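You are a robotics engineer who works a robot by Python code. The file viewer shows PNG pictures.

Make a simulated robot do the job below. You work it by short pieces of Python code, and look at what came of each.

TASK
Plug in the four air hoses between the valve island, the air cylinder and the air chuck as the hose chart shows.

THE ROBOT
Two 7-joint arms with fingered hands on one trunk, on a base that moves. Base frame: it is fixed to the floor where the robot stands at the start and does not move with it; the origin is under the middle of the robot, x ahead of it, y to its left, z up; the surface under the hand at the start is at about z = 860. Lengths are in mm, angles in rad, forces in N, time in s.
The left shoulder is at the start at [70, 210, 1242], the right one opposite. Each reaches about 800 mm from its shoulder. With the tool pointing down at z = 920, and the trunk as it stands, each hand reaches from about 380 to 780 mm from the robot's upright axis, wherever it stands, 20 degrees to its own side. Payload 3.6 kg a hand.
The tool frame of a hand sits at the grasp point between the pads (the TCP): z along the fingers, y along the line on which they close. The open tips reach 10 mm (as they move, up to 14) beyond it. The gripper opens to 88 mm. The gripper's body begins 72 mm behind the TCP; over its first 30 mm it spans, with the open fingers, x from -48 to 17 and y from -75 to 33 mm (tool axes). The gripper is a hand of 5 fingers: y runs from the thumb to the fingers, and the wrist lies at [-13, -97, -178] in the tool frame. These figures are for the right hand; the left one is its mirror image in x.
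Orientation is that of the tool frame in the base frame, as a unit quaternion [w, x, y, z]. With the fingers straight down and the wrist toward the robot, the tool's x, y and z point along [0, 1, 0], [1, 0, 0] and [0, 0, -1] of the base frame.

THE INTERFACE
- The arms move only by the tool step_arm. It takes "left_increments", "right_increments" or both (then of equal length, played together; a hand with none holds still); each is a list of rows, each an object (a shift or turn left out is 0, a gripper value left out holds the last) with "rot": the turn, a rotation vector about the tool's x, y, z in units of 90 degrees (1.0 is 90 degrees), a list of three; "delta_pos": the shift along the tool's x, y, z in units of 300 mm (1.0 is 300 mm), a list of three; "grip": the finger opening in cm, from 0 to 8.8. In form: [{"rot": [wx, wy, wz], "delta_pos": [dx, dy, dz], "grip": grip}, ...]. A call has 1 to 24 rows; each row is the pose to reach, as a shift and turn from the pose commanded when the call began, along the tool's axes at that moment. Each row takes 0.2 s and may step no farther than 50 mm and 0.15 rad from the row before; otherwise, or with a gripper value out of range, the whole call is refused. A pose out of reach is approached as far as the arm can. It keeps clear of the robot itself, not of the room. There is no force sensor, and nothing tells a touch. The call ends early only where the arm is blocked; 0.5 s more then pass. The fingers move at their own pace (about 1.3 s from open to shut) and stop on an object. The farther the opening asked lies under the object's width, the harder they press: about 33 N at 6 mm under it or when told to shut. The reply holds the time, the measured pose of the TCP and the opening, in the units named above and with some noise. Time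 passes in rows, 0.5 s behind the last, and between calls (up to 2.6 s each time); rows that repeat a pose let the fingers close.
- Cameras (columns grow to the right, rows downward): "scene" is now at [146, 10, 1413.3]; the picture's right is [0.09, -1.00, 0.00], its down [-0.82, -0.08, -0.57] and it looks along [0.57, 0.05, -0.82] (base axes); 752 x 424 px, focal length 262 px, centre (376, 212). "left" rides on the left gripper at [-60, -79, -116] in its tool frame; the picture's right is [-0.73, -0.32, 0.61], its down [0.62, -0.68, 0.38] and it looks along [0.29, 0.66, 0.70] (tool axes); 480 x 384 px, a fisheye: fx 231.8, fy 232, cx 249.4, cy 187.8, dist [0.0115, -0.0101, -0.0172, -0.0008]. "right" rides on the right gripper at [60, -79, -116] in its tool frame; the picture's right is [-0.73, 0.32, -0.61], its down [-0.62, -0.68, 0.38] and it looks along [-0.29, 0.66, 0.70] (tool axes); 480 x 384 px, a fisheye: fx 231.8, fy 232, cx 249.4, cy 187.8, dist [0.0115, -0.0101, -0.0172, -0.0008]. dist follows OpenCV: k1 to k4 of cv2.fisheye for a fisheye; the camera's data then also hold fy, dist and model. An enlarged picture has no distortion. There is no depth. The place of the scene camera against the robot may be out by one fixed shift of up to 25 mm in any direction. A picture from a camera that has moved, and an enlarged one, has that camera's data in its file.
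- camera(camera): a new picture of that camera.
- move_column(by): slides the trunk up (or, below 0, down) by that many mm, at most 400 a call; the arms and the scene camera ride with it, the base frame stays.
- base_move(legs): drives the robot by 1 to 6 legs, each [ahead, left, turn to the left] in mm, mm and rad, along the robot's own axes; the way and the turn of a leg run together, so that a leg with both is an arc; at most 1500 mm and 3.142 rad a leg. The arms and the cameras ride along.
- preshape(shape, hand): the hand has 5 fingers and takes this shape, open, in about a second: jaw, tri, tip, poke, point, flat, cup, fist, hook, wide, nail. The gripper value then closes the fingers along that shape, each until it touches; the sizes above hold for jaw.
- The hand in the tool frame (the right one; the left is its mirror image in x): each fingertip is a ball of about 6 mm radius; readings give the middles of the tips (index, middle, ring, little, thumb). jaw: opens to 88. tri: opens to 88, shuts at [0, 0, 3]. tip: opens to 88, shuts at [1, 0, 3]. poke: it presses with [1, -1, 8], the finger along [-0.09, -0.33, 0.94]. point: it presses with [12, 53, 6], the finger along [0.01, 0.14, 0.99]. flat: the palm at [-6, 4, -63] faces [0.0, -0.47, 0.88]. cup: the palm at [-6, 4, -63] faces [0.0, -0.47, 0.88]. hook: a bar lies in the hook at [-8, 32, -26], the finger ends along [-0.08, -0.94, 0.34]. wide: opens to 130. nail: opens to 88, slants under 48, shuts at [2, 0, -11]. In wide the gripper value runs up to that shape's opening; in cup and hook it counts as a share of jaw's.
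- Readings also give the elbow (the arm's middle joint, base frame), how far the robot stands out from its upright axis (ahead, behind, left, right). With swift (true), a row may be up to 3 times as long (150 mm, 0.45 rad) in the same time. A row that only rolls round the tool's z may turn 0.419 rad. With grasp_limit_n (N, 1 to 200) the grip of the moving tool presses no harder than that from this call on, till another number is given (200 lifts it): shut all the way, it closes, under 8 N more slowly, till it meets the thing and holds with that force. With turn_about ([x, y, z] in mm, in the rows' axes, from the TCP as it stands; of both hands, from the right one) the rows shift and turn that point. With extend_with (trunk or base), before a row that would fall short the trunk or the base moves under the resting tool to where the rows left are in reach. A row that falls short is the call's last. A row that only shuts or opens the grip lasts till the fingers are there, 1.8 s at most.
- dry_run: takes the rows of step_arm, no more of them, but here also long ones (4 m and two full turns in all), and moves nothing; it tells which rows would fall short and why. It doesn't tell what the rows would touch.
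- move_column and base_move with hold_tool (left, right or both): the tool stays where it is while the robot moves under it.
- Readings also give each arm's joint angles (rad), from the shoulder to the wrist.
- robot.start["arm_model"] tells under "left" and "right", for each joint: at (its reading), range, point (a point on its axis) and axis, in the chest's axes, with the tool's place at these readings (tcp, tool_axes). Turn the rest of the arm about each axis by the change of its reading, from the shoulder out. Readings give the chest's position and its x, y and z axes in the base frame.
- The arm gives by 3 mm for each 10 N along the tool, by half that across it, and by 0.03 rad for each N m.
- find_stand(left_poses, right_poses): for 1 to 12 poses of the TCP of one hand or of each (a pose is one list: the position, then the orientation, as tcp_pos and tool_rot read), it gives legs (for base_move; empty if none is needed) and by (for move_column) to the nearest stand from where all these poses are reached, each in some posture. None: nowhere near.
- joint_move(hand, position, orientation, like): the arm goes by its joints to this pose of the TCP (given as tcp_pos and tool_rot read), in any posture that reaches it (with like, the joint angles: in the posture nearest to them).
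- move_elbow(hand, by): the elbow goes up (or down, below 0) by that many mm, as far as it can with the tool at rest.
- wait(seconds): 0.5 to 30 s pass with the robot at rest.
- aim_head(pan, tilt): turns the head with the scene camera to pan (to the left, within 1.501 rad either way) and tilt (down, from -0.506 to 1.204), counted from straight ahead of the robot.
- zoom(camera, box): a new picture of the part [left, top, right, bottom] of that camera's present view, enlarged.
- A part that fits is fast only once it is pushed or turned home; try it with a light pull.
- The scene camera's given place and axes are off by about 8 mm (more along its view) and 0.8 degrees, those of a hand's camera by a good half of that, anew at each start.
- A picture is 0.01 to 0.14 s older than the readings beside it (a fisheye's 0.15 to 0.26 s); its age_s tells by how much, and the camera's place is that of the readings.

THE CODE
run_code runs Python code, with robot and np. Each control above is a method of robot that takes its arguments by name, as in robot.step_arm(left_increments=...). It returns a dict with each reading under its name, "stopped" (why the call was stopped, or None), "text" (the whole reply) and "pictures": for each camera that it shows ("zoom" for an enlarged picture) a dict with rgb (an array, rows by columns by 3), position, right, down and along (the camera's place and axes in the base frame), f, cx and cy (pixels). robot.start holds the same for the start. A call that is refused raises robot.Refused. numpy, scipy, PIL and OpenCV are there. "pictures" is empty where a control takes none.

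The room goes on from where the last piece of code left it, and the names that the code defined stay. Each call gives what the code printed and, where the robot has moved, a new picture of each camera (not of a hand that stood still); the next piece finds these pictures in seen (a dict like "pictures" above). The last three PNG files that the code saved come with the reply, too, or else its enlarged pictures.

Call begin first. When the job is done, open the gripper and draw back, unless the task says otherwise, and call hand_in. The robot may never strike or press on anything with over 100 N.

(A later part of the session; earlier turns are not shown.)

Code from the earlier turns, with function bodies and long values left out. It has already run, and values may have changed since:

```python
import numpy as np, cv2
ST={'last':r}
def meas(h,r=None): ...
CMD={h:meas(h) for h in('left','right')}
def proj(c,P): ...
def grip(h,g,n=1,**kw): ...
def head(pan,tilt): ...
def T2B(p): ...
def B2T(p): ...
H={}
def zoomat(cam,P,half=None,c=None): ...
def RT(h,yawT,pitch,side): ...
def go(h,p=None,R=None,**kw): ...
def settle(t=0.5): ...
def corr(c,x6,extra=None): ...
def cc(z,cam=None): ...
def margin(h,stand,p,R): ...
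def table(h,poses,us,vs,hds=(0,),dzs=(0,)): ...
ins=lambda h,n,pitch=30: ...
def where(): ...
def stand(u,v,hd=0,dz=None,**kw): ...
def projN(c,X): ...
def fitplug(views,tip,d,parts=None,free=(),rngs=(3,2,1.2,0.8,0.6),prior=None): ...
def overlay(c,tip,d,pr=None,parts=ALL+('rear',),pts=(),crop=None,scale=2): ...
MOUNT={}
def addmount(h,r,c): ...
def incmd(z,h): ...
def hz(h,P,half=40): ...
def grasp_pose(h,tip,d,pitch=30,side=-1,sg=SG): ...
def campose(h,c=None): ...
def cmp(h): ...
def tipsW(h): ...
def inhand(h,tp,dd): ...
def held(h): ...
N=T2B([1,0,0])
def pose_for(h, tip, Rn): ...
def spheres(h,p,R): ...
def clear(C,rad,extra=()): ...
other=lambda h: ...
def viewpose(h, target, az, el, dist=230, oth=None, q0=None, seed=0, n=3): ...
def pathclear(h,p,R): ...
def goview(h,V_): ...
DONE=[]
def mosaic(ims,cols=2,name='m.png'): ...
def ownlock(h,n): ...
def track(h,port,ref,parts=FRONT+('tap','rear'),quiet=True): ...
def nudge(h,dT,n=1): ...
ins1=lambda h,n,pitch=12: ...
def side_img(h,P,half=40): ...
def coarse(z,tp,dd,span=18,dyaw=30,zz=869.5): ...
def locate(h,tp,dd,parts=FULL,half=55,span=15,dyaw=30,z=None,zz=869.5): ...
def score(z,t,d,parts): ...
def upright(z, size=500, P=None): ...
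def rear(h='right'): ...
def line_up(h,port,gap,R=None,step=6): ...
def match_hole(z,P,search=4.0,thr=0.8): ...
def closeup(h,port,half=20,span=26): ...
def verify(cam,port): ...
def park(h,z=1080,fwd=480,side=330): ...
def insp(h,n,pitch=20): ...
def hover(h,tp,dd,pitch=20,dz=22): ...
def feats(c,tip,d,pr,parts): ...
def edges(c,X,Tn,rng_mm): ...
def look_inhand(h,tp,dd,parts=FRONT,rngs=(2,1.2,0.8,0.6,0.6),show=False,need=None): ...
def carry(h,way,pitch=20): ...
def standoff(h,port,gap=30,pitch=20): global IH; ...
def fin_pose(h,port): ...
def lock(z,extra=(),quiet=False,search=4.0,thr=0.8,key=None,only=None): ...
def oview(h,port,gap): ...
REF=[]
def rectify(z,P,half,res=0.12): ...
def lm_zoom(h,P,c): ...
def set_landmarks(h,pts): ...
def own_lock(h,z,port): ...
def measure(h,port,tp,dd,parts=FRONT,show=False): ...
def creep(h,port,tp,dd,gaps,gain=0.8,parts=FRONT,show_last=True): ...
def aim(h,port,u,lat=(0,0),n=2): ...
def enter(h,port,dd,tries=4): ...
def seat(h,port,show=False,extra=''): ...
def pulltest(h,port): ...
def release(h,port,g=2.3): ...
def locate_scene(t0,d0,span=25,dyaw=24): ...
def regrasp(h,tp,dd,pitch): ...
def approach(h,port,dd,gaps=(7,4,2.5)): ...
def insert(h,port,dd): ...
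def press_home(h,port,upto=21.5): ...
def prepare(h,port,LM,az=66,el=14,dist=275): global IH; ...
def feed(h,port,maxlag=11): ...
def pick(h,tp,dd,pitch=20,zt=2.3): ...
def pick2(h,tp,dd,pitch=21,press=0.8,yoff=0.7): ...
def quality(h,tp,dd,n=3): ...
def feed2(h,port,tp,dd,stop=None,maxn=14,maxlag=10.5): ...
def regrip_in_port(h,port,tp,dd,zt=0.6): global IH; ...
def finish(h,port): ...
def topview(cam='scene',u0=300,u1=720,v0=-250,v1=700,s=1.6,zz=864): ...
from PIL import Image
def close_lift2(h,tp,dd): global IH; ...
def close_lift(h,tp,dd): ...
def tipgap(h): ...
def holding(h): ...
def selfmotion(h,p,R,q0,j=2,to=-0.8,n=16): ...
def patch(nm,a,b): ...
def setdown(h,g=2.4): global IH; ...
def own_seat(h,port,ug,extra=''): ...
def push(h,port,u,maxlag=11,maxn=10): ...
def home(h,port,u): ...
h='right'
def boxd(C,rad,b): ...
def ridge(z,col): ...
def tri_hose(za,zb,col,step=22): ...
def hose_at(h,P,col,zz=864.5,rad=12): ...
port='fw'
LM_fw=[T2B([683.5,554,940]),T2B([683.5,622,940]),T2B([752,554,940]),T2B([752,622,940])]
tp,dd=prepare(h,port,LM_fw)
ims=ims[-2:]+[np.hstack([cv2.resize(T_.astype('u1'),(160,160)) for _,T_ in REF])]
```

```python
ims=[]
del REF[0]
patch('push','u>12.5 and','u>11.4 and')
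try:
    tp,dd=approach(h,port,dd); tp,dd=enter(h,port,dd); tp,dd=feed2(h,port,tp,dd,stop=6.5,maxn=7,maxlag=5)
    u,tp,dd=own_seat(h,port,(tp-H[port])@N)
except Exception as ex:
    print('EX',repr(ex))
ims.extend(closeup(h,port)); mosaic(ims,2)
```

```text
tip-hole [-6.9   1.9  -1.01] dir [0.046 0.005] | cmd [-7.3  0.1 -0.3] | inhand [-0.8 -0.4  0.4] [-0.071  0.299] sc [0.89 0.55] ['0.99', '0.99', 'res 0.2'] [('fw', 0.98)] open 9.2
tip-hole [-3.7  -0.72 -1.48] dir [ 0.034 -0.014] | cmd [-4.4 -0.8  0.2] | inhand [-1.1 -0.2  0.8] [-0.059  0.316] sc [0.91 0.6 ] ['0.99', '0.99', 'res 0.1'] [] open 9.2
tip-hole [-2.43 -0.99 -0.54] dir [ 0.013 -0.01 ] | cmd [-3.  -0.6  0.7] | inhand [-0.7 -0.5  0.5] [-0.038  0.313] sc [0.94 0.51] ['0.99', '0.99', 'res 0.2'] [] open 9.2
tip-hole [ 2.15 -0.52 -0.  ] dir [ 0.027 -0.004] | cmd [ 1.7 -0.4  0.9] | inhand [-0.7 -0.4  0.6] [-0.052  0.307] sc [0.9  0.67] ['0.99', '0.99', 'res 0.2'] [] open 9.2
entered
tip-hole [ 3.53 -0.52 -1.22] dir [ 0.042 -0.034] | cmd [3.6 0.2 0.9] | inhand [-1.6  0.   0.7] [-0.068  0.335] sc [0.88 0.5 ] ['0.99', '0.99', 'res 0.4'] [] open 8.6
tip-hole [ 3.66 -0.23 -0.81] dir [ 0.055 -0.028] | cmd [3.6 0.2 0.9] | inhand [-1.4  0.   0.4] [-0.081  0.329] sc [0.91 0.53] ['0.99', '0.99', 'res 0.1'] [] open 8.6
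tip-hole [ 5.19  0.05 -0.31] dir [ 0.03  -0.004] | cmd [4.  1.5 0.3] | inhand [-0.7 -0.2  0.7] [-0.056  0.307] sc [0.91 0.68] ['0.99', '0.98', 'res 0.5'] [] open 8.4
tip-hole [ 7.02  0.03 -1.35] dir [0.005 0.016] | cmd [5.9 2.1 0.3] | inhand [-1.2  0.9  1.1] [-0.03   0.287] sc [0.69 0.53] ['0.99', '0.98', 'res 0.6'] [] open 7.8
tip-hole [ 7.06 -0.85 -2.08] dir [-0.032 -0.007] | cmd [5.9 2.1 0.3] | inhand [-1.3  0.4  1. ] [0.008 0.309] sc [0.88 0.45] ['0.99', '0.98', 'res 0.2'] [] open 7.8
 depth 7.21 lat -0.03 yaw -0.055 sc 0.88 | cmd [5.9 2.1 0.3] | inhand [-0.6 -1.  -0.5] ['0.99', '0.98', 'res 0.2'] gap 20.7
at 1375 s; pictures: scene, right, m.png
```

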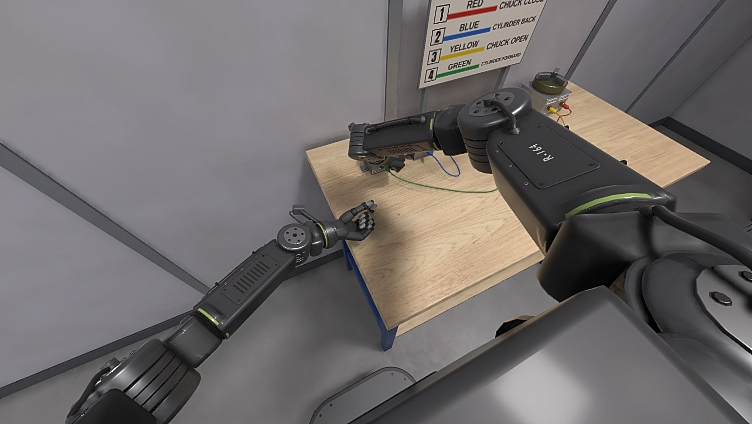

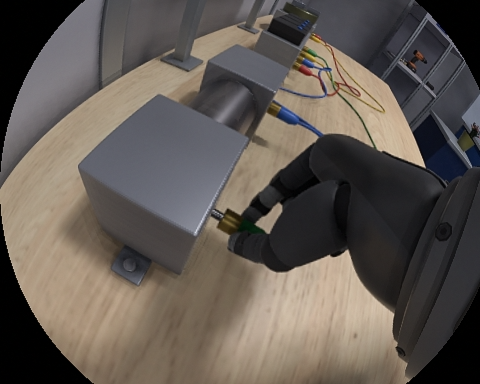

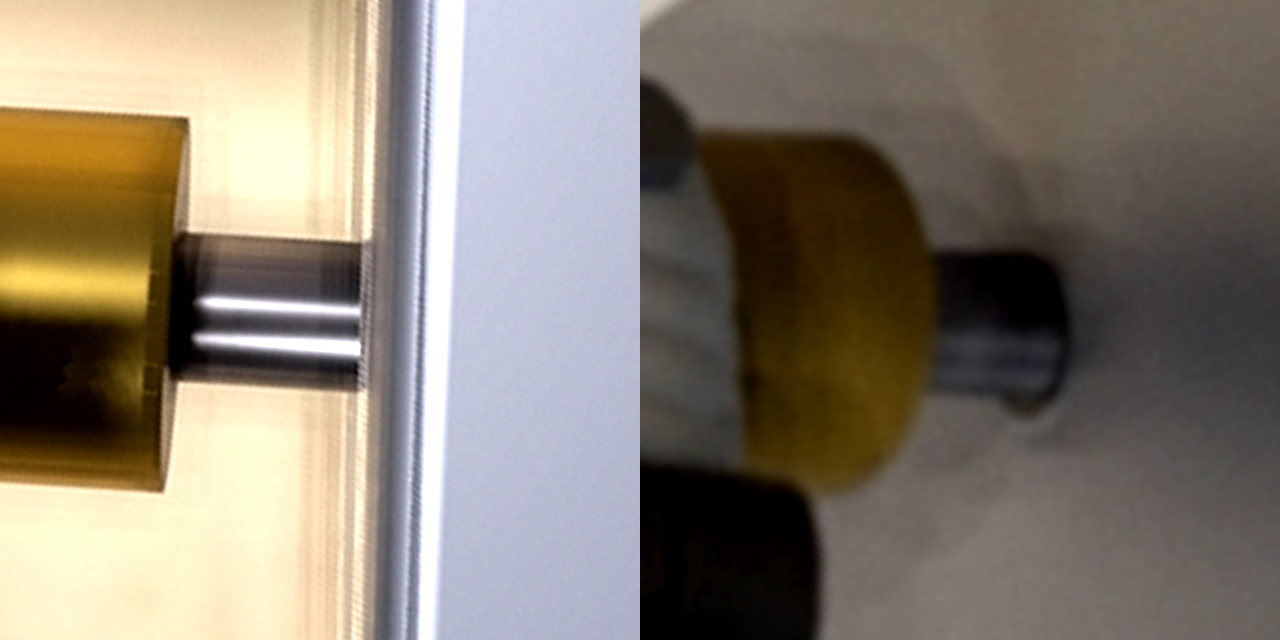

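```python
ims=[]
try:
    nudge(h,[0.3,-1.2,0.7],2); settle()
    u=push(h,port,7.2,maxn=11)
except Exception as ex:
    print('EX',repr(ex))
ims.extend(closeup(h,port)); mosaic(ims,2)
```

```text
depth 7.65 lat -0.23 yaw -0.064 sc 0.94 | cmd [6.2 0.9 1. ] | inhand [-0.4 -1.1  0.5] ['0.99', '0.98', 'res 0.5'] gap 22.4
 depth 7.46 lat -0.15 yaw -0.034 sc 0.94 | cmd [8.1 0.1 1. ] | inhand [-1.3 -1.2  0.2] ['0.99', '0.98', 'res 0.1'] gap 20.9
 depth 8.70 lat -0.24 yaw -0.012 sc 0.84 | cmd [10.  -0.5  1. ] | inhand [-1.7 -0.9 -0.5] ['0.99', '0.98', 'res 0.1'] gap 19.5
 depth 8.85 lat 0.13 yaw 0.036 sc 0.84 | cmd [11.9 -0.5  1. ] | inhand [-2.6 -0.9 -0.7] ['0.99', '0.98', 'res 0.5'] gap 22.2
 depth 9.52 lat -0.50 yaw 0.035 sc 0.75 | cmd [13.8  0.2  1. ] | inhand [-3.1 -0.3  0.3] ['0.98', '0.98', 'res 0.8'] gap 20.2
 depth 10.44 lat -0.27 yaw 0.015 sc 0.81 | cmd [15.7  0.8  1. ] | inhand [-3.  -0.4 -0.2] ['0.98', '0.97', 'res 0.1'] gap 20.2
 depth 12.76 lat 0.17 yaw 0.016 sc 0.75 | cmd [17.   1.1  1. ] | inhand [-3.1 -0.1 -0.2] ['0.98', '0.97', 'res 0.1'] gap 19.5
at 1384 s; pictures: scene, right, m.png
```

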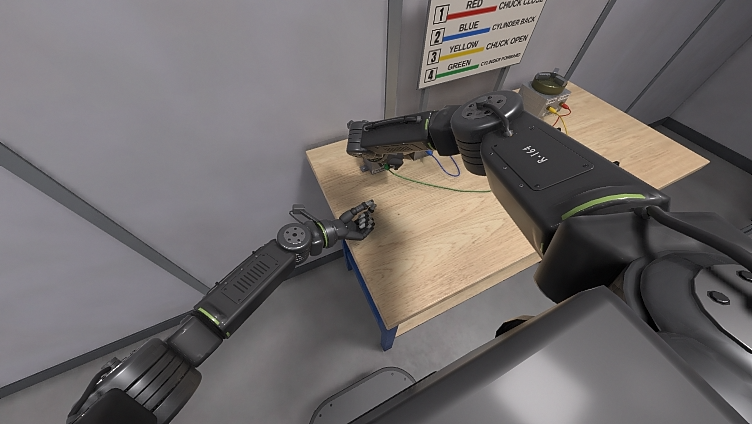

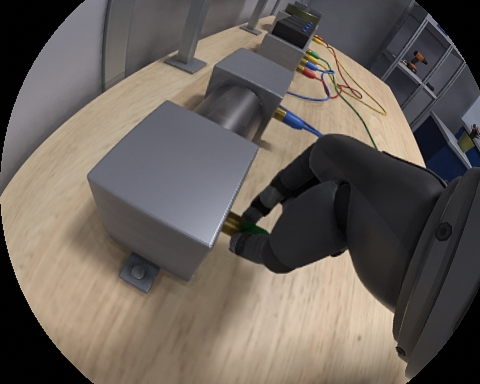

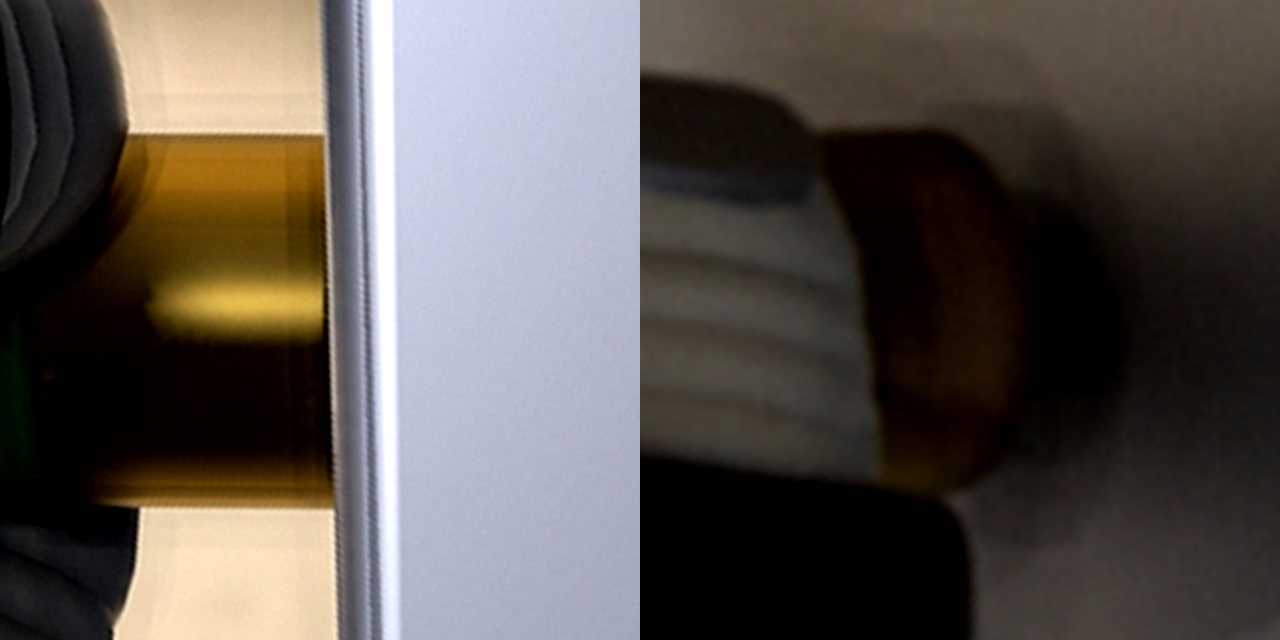

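```python
ims=[]
for k in range(3):
    nudge(h,[1.3,0,0],2); settle(); u,tp,dd=own_seat(h,port,13,'press'); seat(h,port,extra='side')
    if ST['ih'][0]<-6: break
ims.extend(closeup(h,port))
c=B2T(held(h)[0]-H[port])[0]
nudge(h,[9.0-c,0,0],7); settle(); u,tp,dd=own_seat(h,port,13.5,'pull'); seat(h,port,extra='side')
ims.extend(closeup(h,port))
nudge(h,[4,0,0],3); settle(); u,tp,dd=own_seat(h,port,13.5,'rest')
mosaic(ims,2)
```

```text
press depth 12.79 lat -0.28 yaw 0.013 sc 0.59 | cmd [18.3  1.1  1. ] | inhand [-4.3 -0.1 -0.1] ['0.98', '0.97', 'res 0.3'] gap 19.5
side depth 13.59 dir [ 0.014 -0.013] sc 0.63 [] | cmd 18.80 | shift [-4.7  0.5 -0.7] [ 0.014 -0.009] sc 0.66 open 8.8
press depth 12.46 lat 0.35 yaw 0.024 sc 0.56 | cmd [19.6  1.1  1. ] | inhand [-4.9 -0.1 -1.2] ['0.98', '0.97', 'res 0.3'] gap 20.6
side depth 13.77 dir [0.02  0.011] sc 0.63 [] | cmd 20.10 | shift [-3.2  1.   0.4] [ 0.009 -0.017] sc 0.59 open 8.8
press depth 12.12 lat 0.29 yaw 0.025 sc 0.59 | cmd [20.9  1.1  1. ] | inhand [-5.8 -0.1 -1.2] ['0.99', '0.97', 'res 0.2'] gap 20.6
side depth 13.75 dir [0.039 0.013] sc 0.66 [] | cmd 21.40 | shift [-3.6  1.   0.1] [ 0.014 -0.011] sc 0.53 open 8.8
pull depth 13.92 lat 0.16 yaw -0.012 sc 0.75 | cmd [9.  1.1 1. ] | inhand [ 1.2 -0.6  0.9] ['0.99', '0.97', 'res 0.2'] gap 18.8
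side depth 15.67 dir [-0.011  0.064] sc 0.50 [] | cmd 9.51 | shift [ 1.1 -0.2 -1.7] [0.006 0.002] sc 0.75 open 7.2
rest depth 13.23 lat 0.29 yaw 0.002 sc 0.69 | cmd [13.   1.1  1. ] | inhand [-1.3 -1.3 -0.3] ['0.98', '0.97', 'res 0.2'] gap 21.7
at 1392 s; pictures: scene, m.png
```

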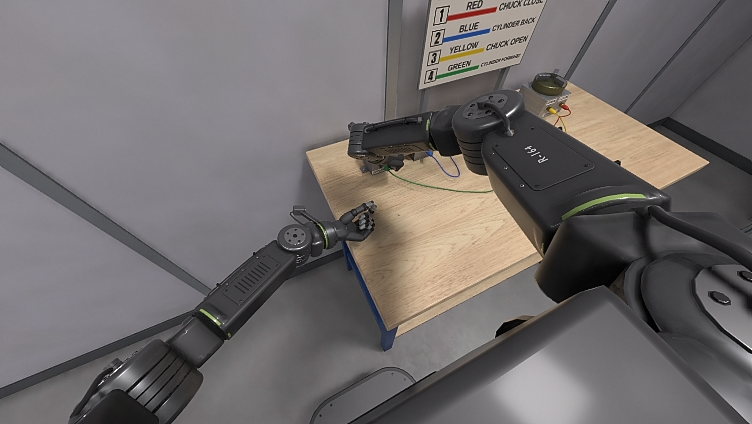

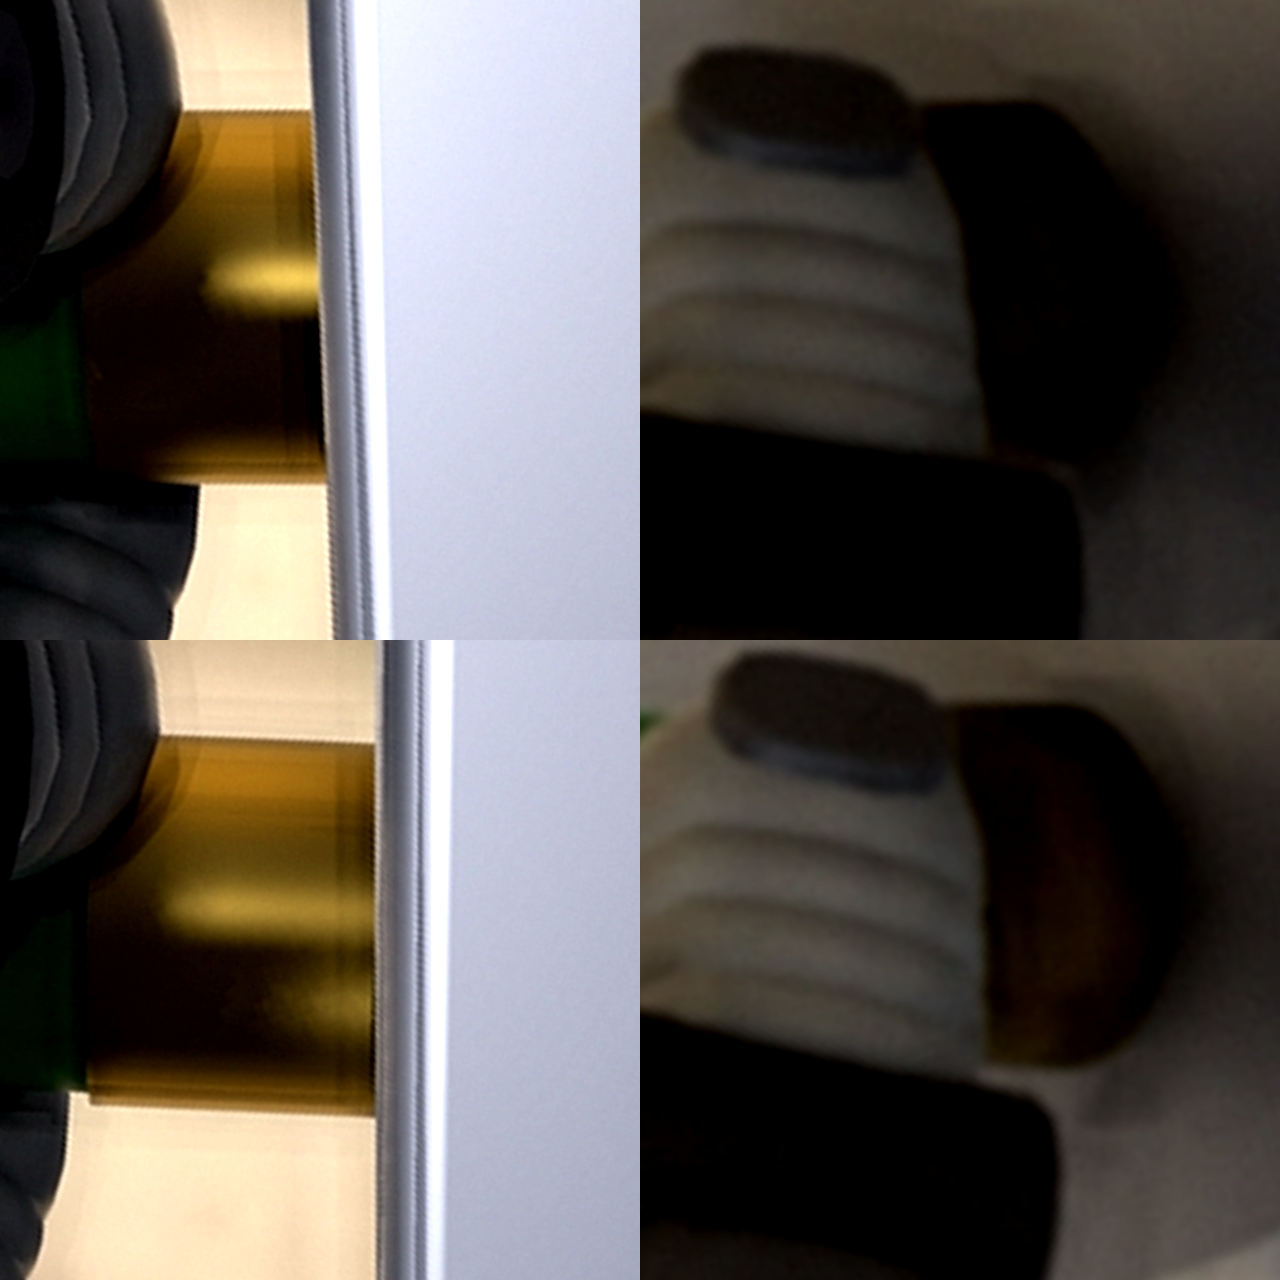

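```python
ims=[]
nudge(h,[5.0,0,0],4); settle(); nudge(h,[-4.5,0,0],4); settle()
release(h,port)
ims.append(verify('left',port))
z=zoomat('right',H[port]-15*N,40); ims.append(cv2.resize(z['rgb'],(672,672),interpolation=cv2.INTER_CUBIC))
print(B2T(cc(z)['position']), B2T(CMD[h][0]))
mosaic(ims,2)
```

```text
fw depth 14.01 [0.999 0.022 0.027] sc 0.76 locks 0
[ 640.693  665.279 1107.027] [617.955 589.29  981.767]
at 1401 s; pictures: scene, right, m.png
```

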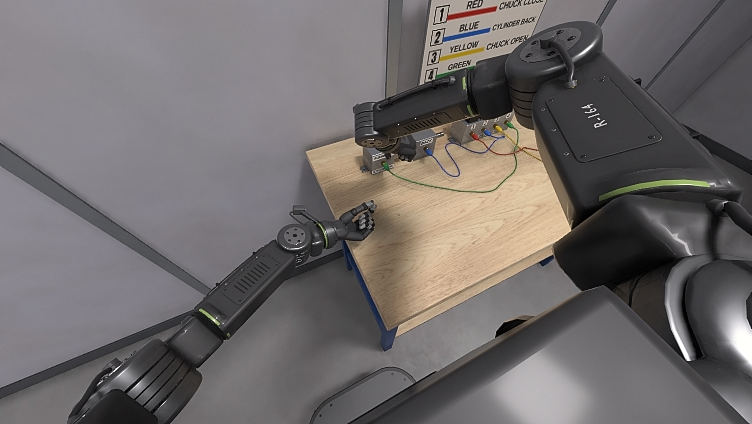

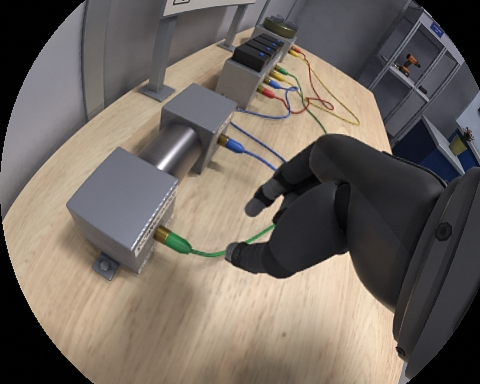

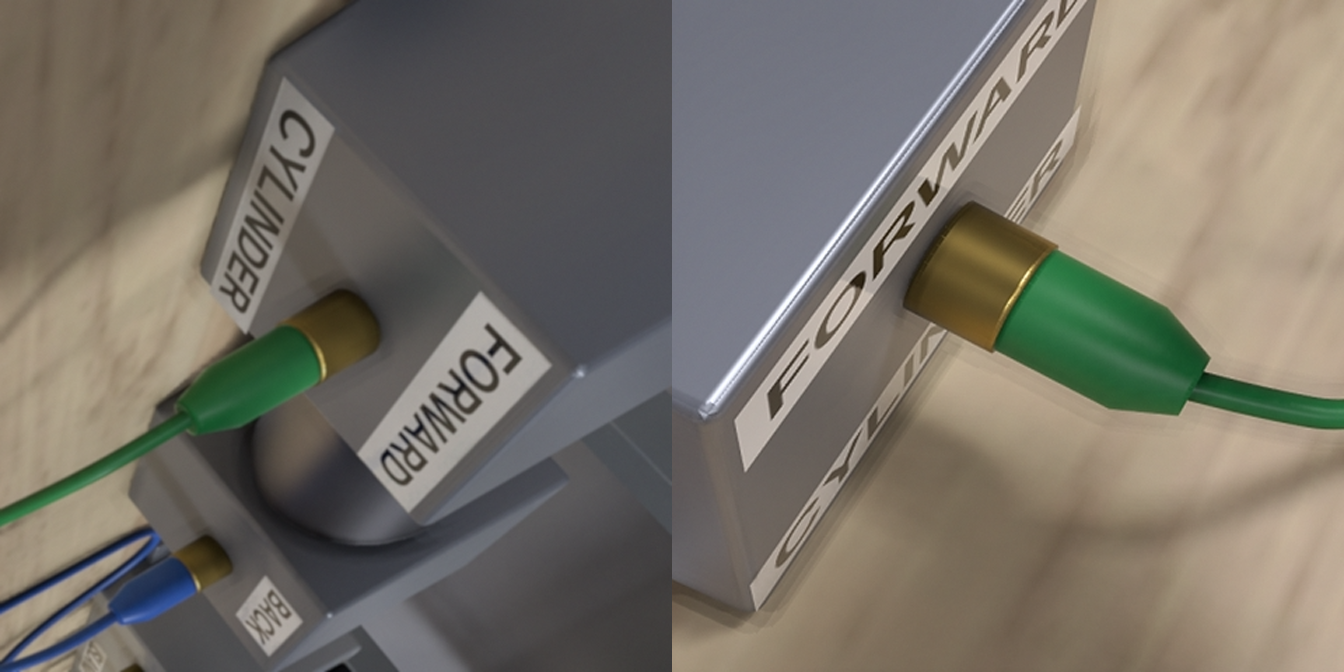

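```python
ims=[]
go('left',CMD['left'][0]+T2B([-10,120,40]),verbose=False); park('left')
def graze(port):
    Rg=RT(h,0,21,1); mp,mR=MOUNT[h]; v=B2T(H[port])[1]
    cam=T2B([678.5,v+62,1135]); p=cam-Rg@mp
    C,rad=spheres(h,p,Rg); assert clear(C,rad).min()>18,clear(C,rad).min()
    go(h,p,Rg,step=20,verbose=False); settle()
    z=cc(zoomat(h,H[port]-8*N,40)); P=H[port]-10*N
    a=proj(z,P); b=proj(z,P+10*N); ang=np.degrees(np.arctan2(b[1]-a[1],b[0]-a[0])); sc_=z['f']/((P-z['position'])@z['along']); k=400/(44*sc_)
    M=cv2.getRotationMatrix2D((float(a[0]),float(a[1])),ang,k); M[:,2]+=np.array([200,200])-a
    im=cv2.warpAffine(z['rgb'],M,(400,400),flags=cv2.INTER_CUBIC); cv2.putText(im,port,(8,26),0,0.9,(255,0,255),2); print(port,B2T(z['position']).round(1)); return im
def shift_to(v):
    go(h,CMD[h][0]+T2B([-45,0,25]),verbose=False); stand(22,v,0)
GI=[]
GI.append(graze('fw')); GI.append(graze('bk'))
go(h,T2B([610,560,1035]),verbose=False); stand(22,545,0)
for n in('i1','i2','i3','i4'): GI.append(graze(n))
go(h,T2B([610,210,1035]),verbose=False); stand(22,215,0)
for n in('op','cl'): GI.append(graze(n))
mosaic(GI,4)
```

```text
fw [ 676.7  647.6 1133.5]
bk [ 674.9  495.6 1133.8]
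base [160.1, 529.3, -0.252] None chest [163.2, 524.9, 1297.1] t 1418.8
stand [ 20.1 552.6   0.3  54.1]
i1 [ 677.3  324.  1136.1]
i2 [ 678.   272.3 1135.6]
i3 [ 678.4  222.9 1134.7]
i4 [ 677.9  170.7 1134.7]
base [74.5, 199.8, -0.259] None chest [79.4, 198.5, 1301.8] t 1430.3
stand [ 21.2 212.2  -0.1  58.8]
Traceback (most recent call last):
  File "code167", line 19, in <module>
    for n in('op','cl'): GI.append(graze(n))
                                   ~~~~~^^^
  File "code167", line 6, in graze
    C,rad=spheres(h,p,Rg); assert clear(C,rad).min()>18,clear(C,rad).min()
                                  ^^^^^^^^^^^^^^^^^^^^^
AssertionError: 11.343173886377077
at 1430 s; pictures: scene, right, left, 4029_zoom.png, 4034_zoom.png, 4039_zoom.png
```

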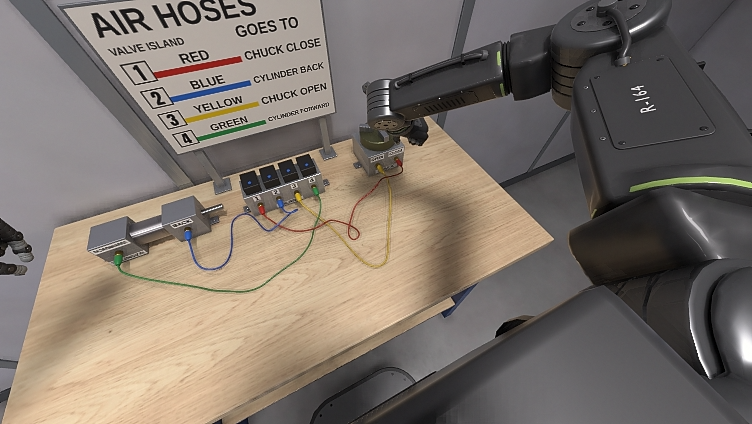

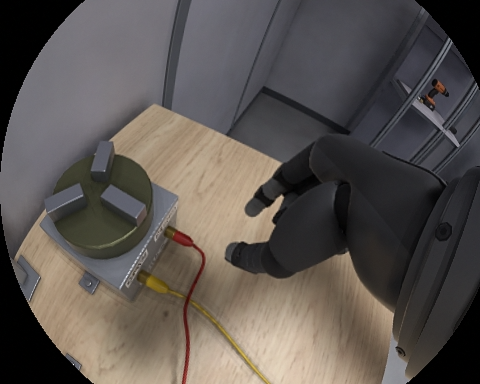

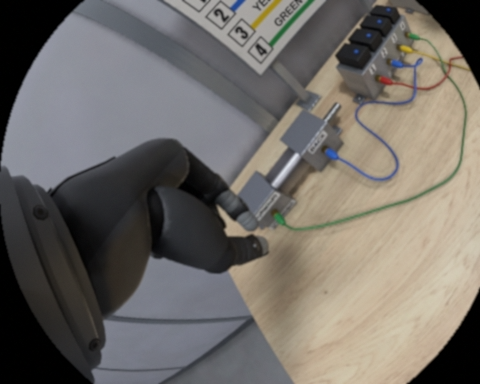

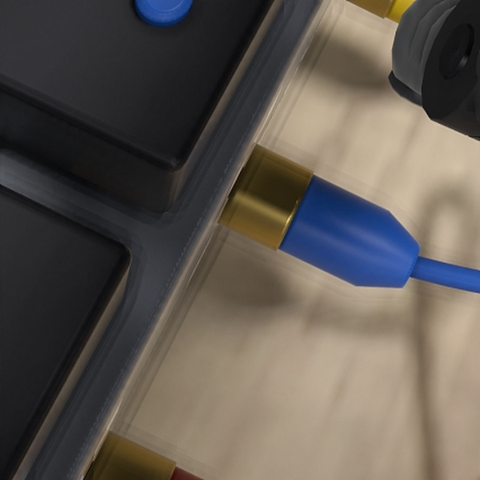

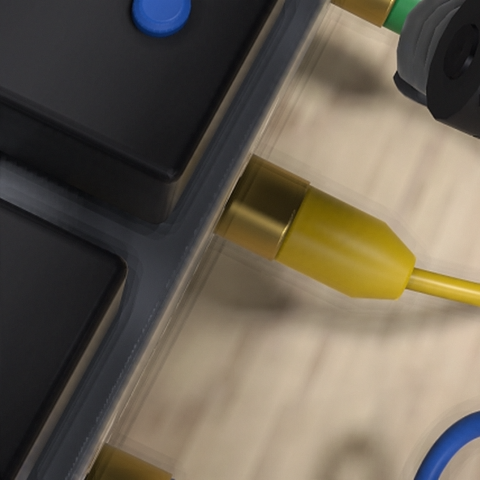

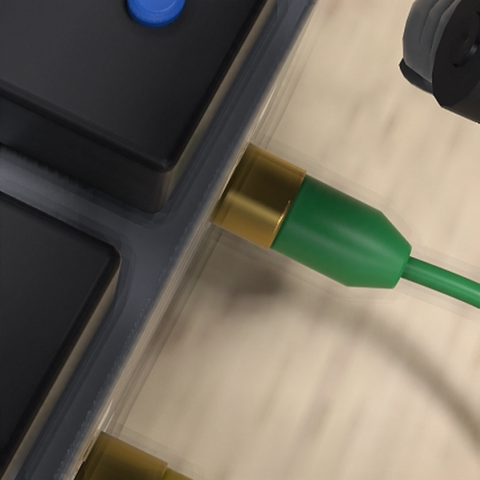

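```python
patch('graze','1135','1157')
for n in('op','cl'): GI.append(graze(n))
mosaic(GI,4)
```

```text
op [ 678.7  -31.5 1156.2]
cl [ 678.   -99.4 1157.4]
at 1434 s; pictures: scene, right, m.png
```

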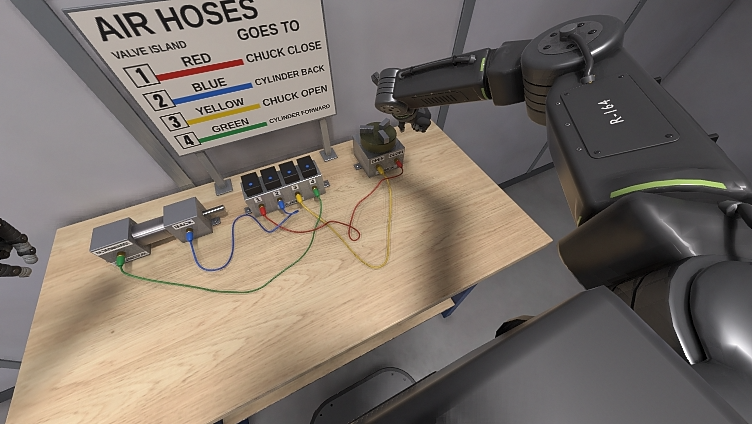

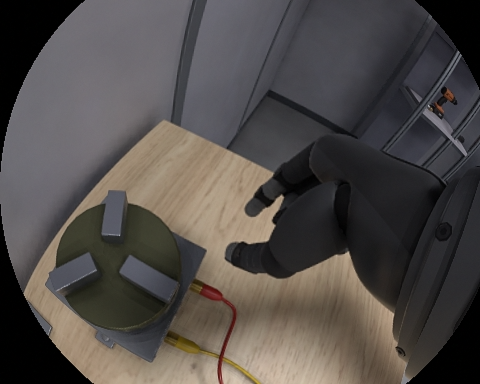

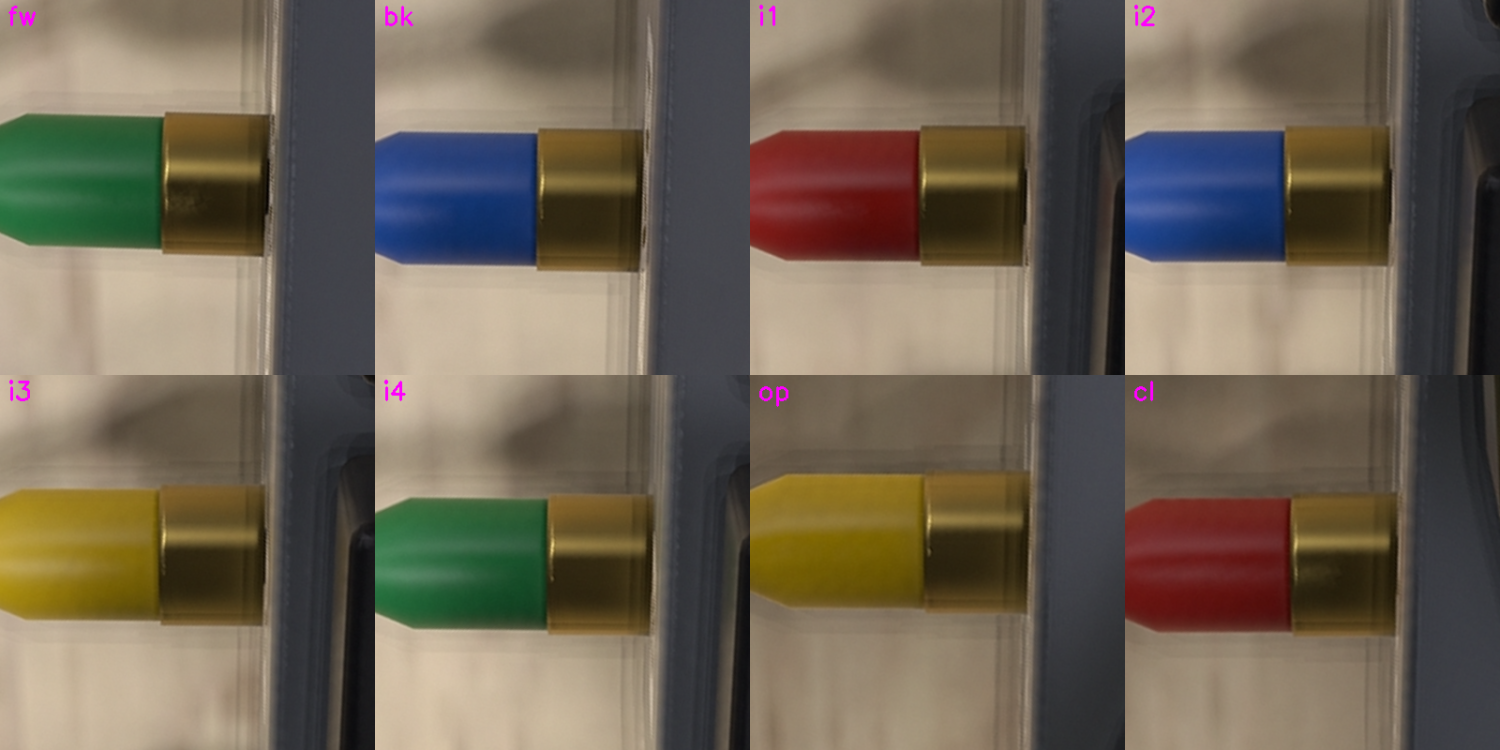

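```python
go(h,T2B([560,-160,1070]),RT(h,45,10,1),verbose=False); park('right',side=400,fwd=400)
park('left',side=400,fwd=400)
grip('right',8.0); grip('left',8.0); settle()
stand(-60,212,0); head(0.0,0.72); robot.wait(seconds=3)
ims=[zoomat('scene',T2B([790,200,1150]),150)['rgb'],zoomat('scene',T2B([660,183,900]),60)['rgb'],zoomat('scene',T2B([670,510,900]),65)['rgb'],zoomat('scene',T2B([670,-128,910]),50)['rgb']]
mosaic(ims,2)
print(B2T(meas('left')[0]),B2T(meas('right')[0]),ST['last']['left_opening'],ST['last']['right_opening'],DONE)
```

```text
base [0.5, 220.3, -0.261] None chest [0.9, 221.2, 1303.2] t 1445.0
stand [-55.6 213.2  -0.2  60.2]
[ 342.041  612.054 1142.8  ] [ 341.862 -189.3   1144.8  ] 78.2 79.8 ['i3', 'i4', 'op', 'i1', 'i2', 'bk', 'cl', 'fw']
at 1449 s; pictures: scene, right, left, m.png
```

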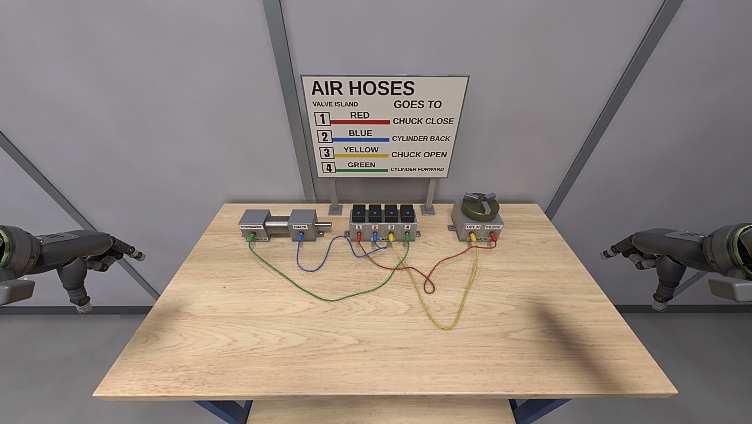

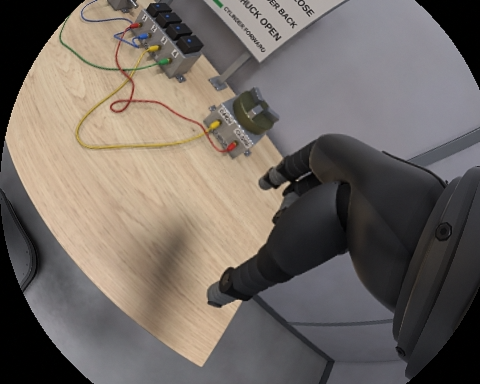

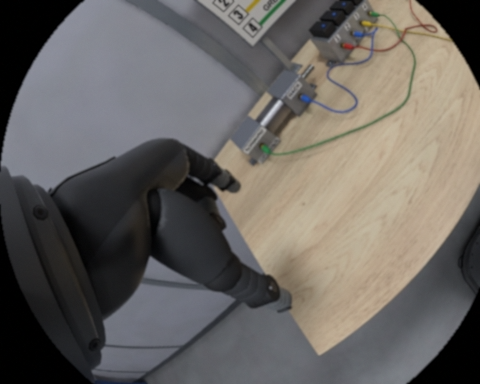

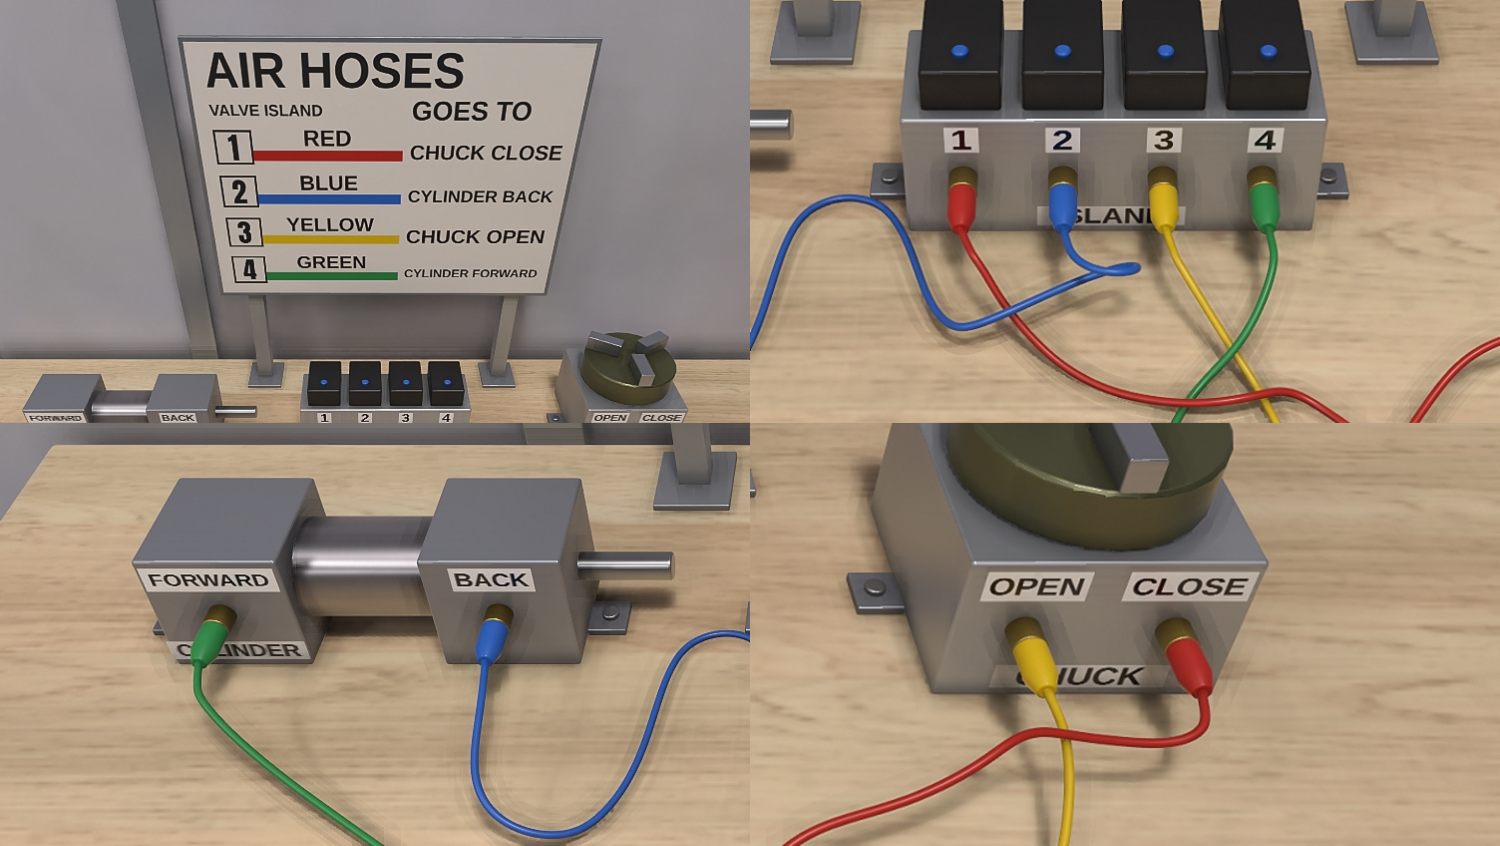

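Request:
hand_in()

```text
Handed in.
```

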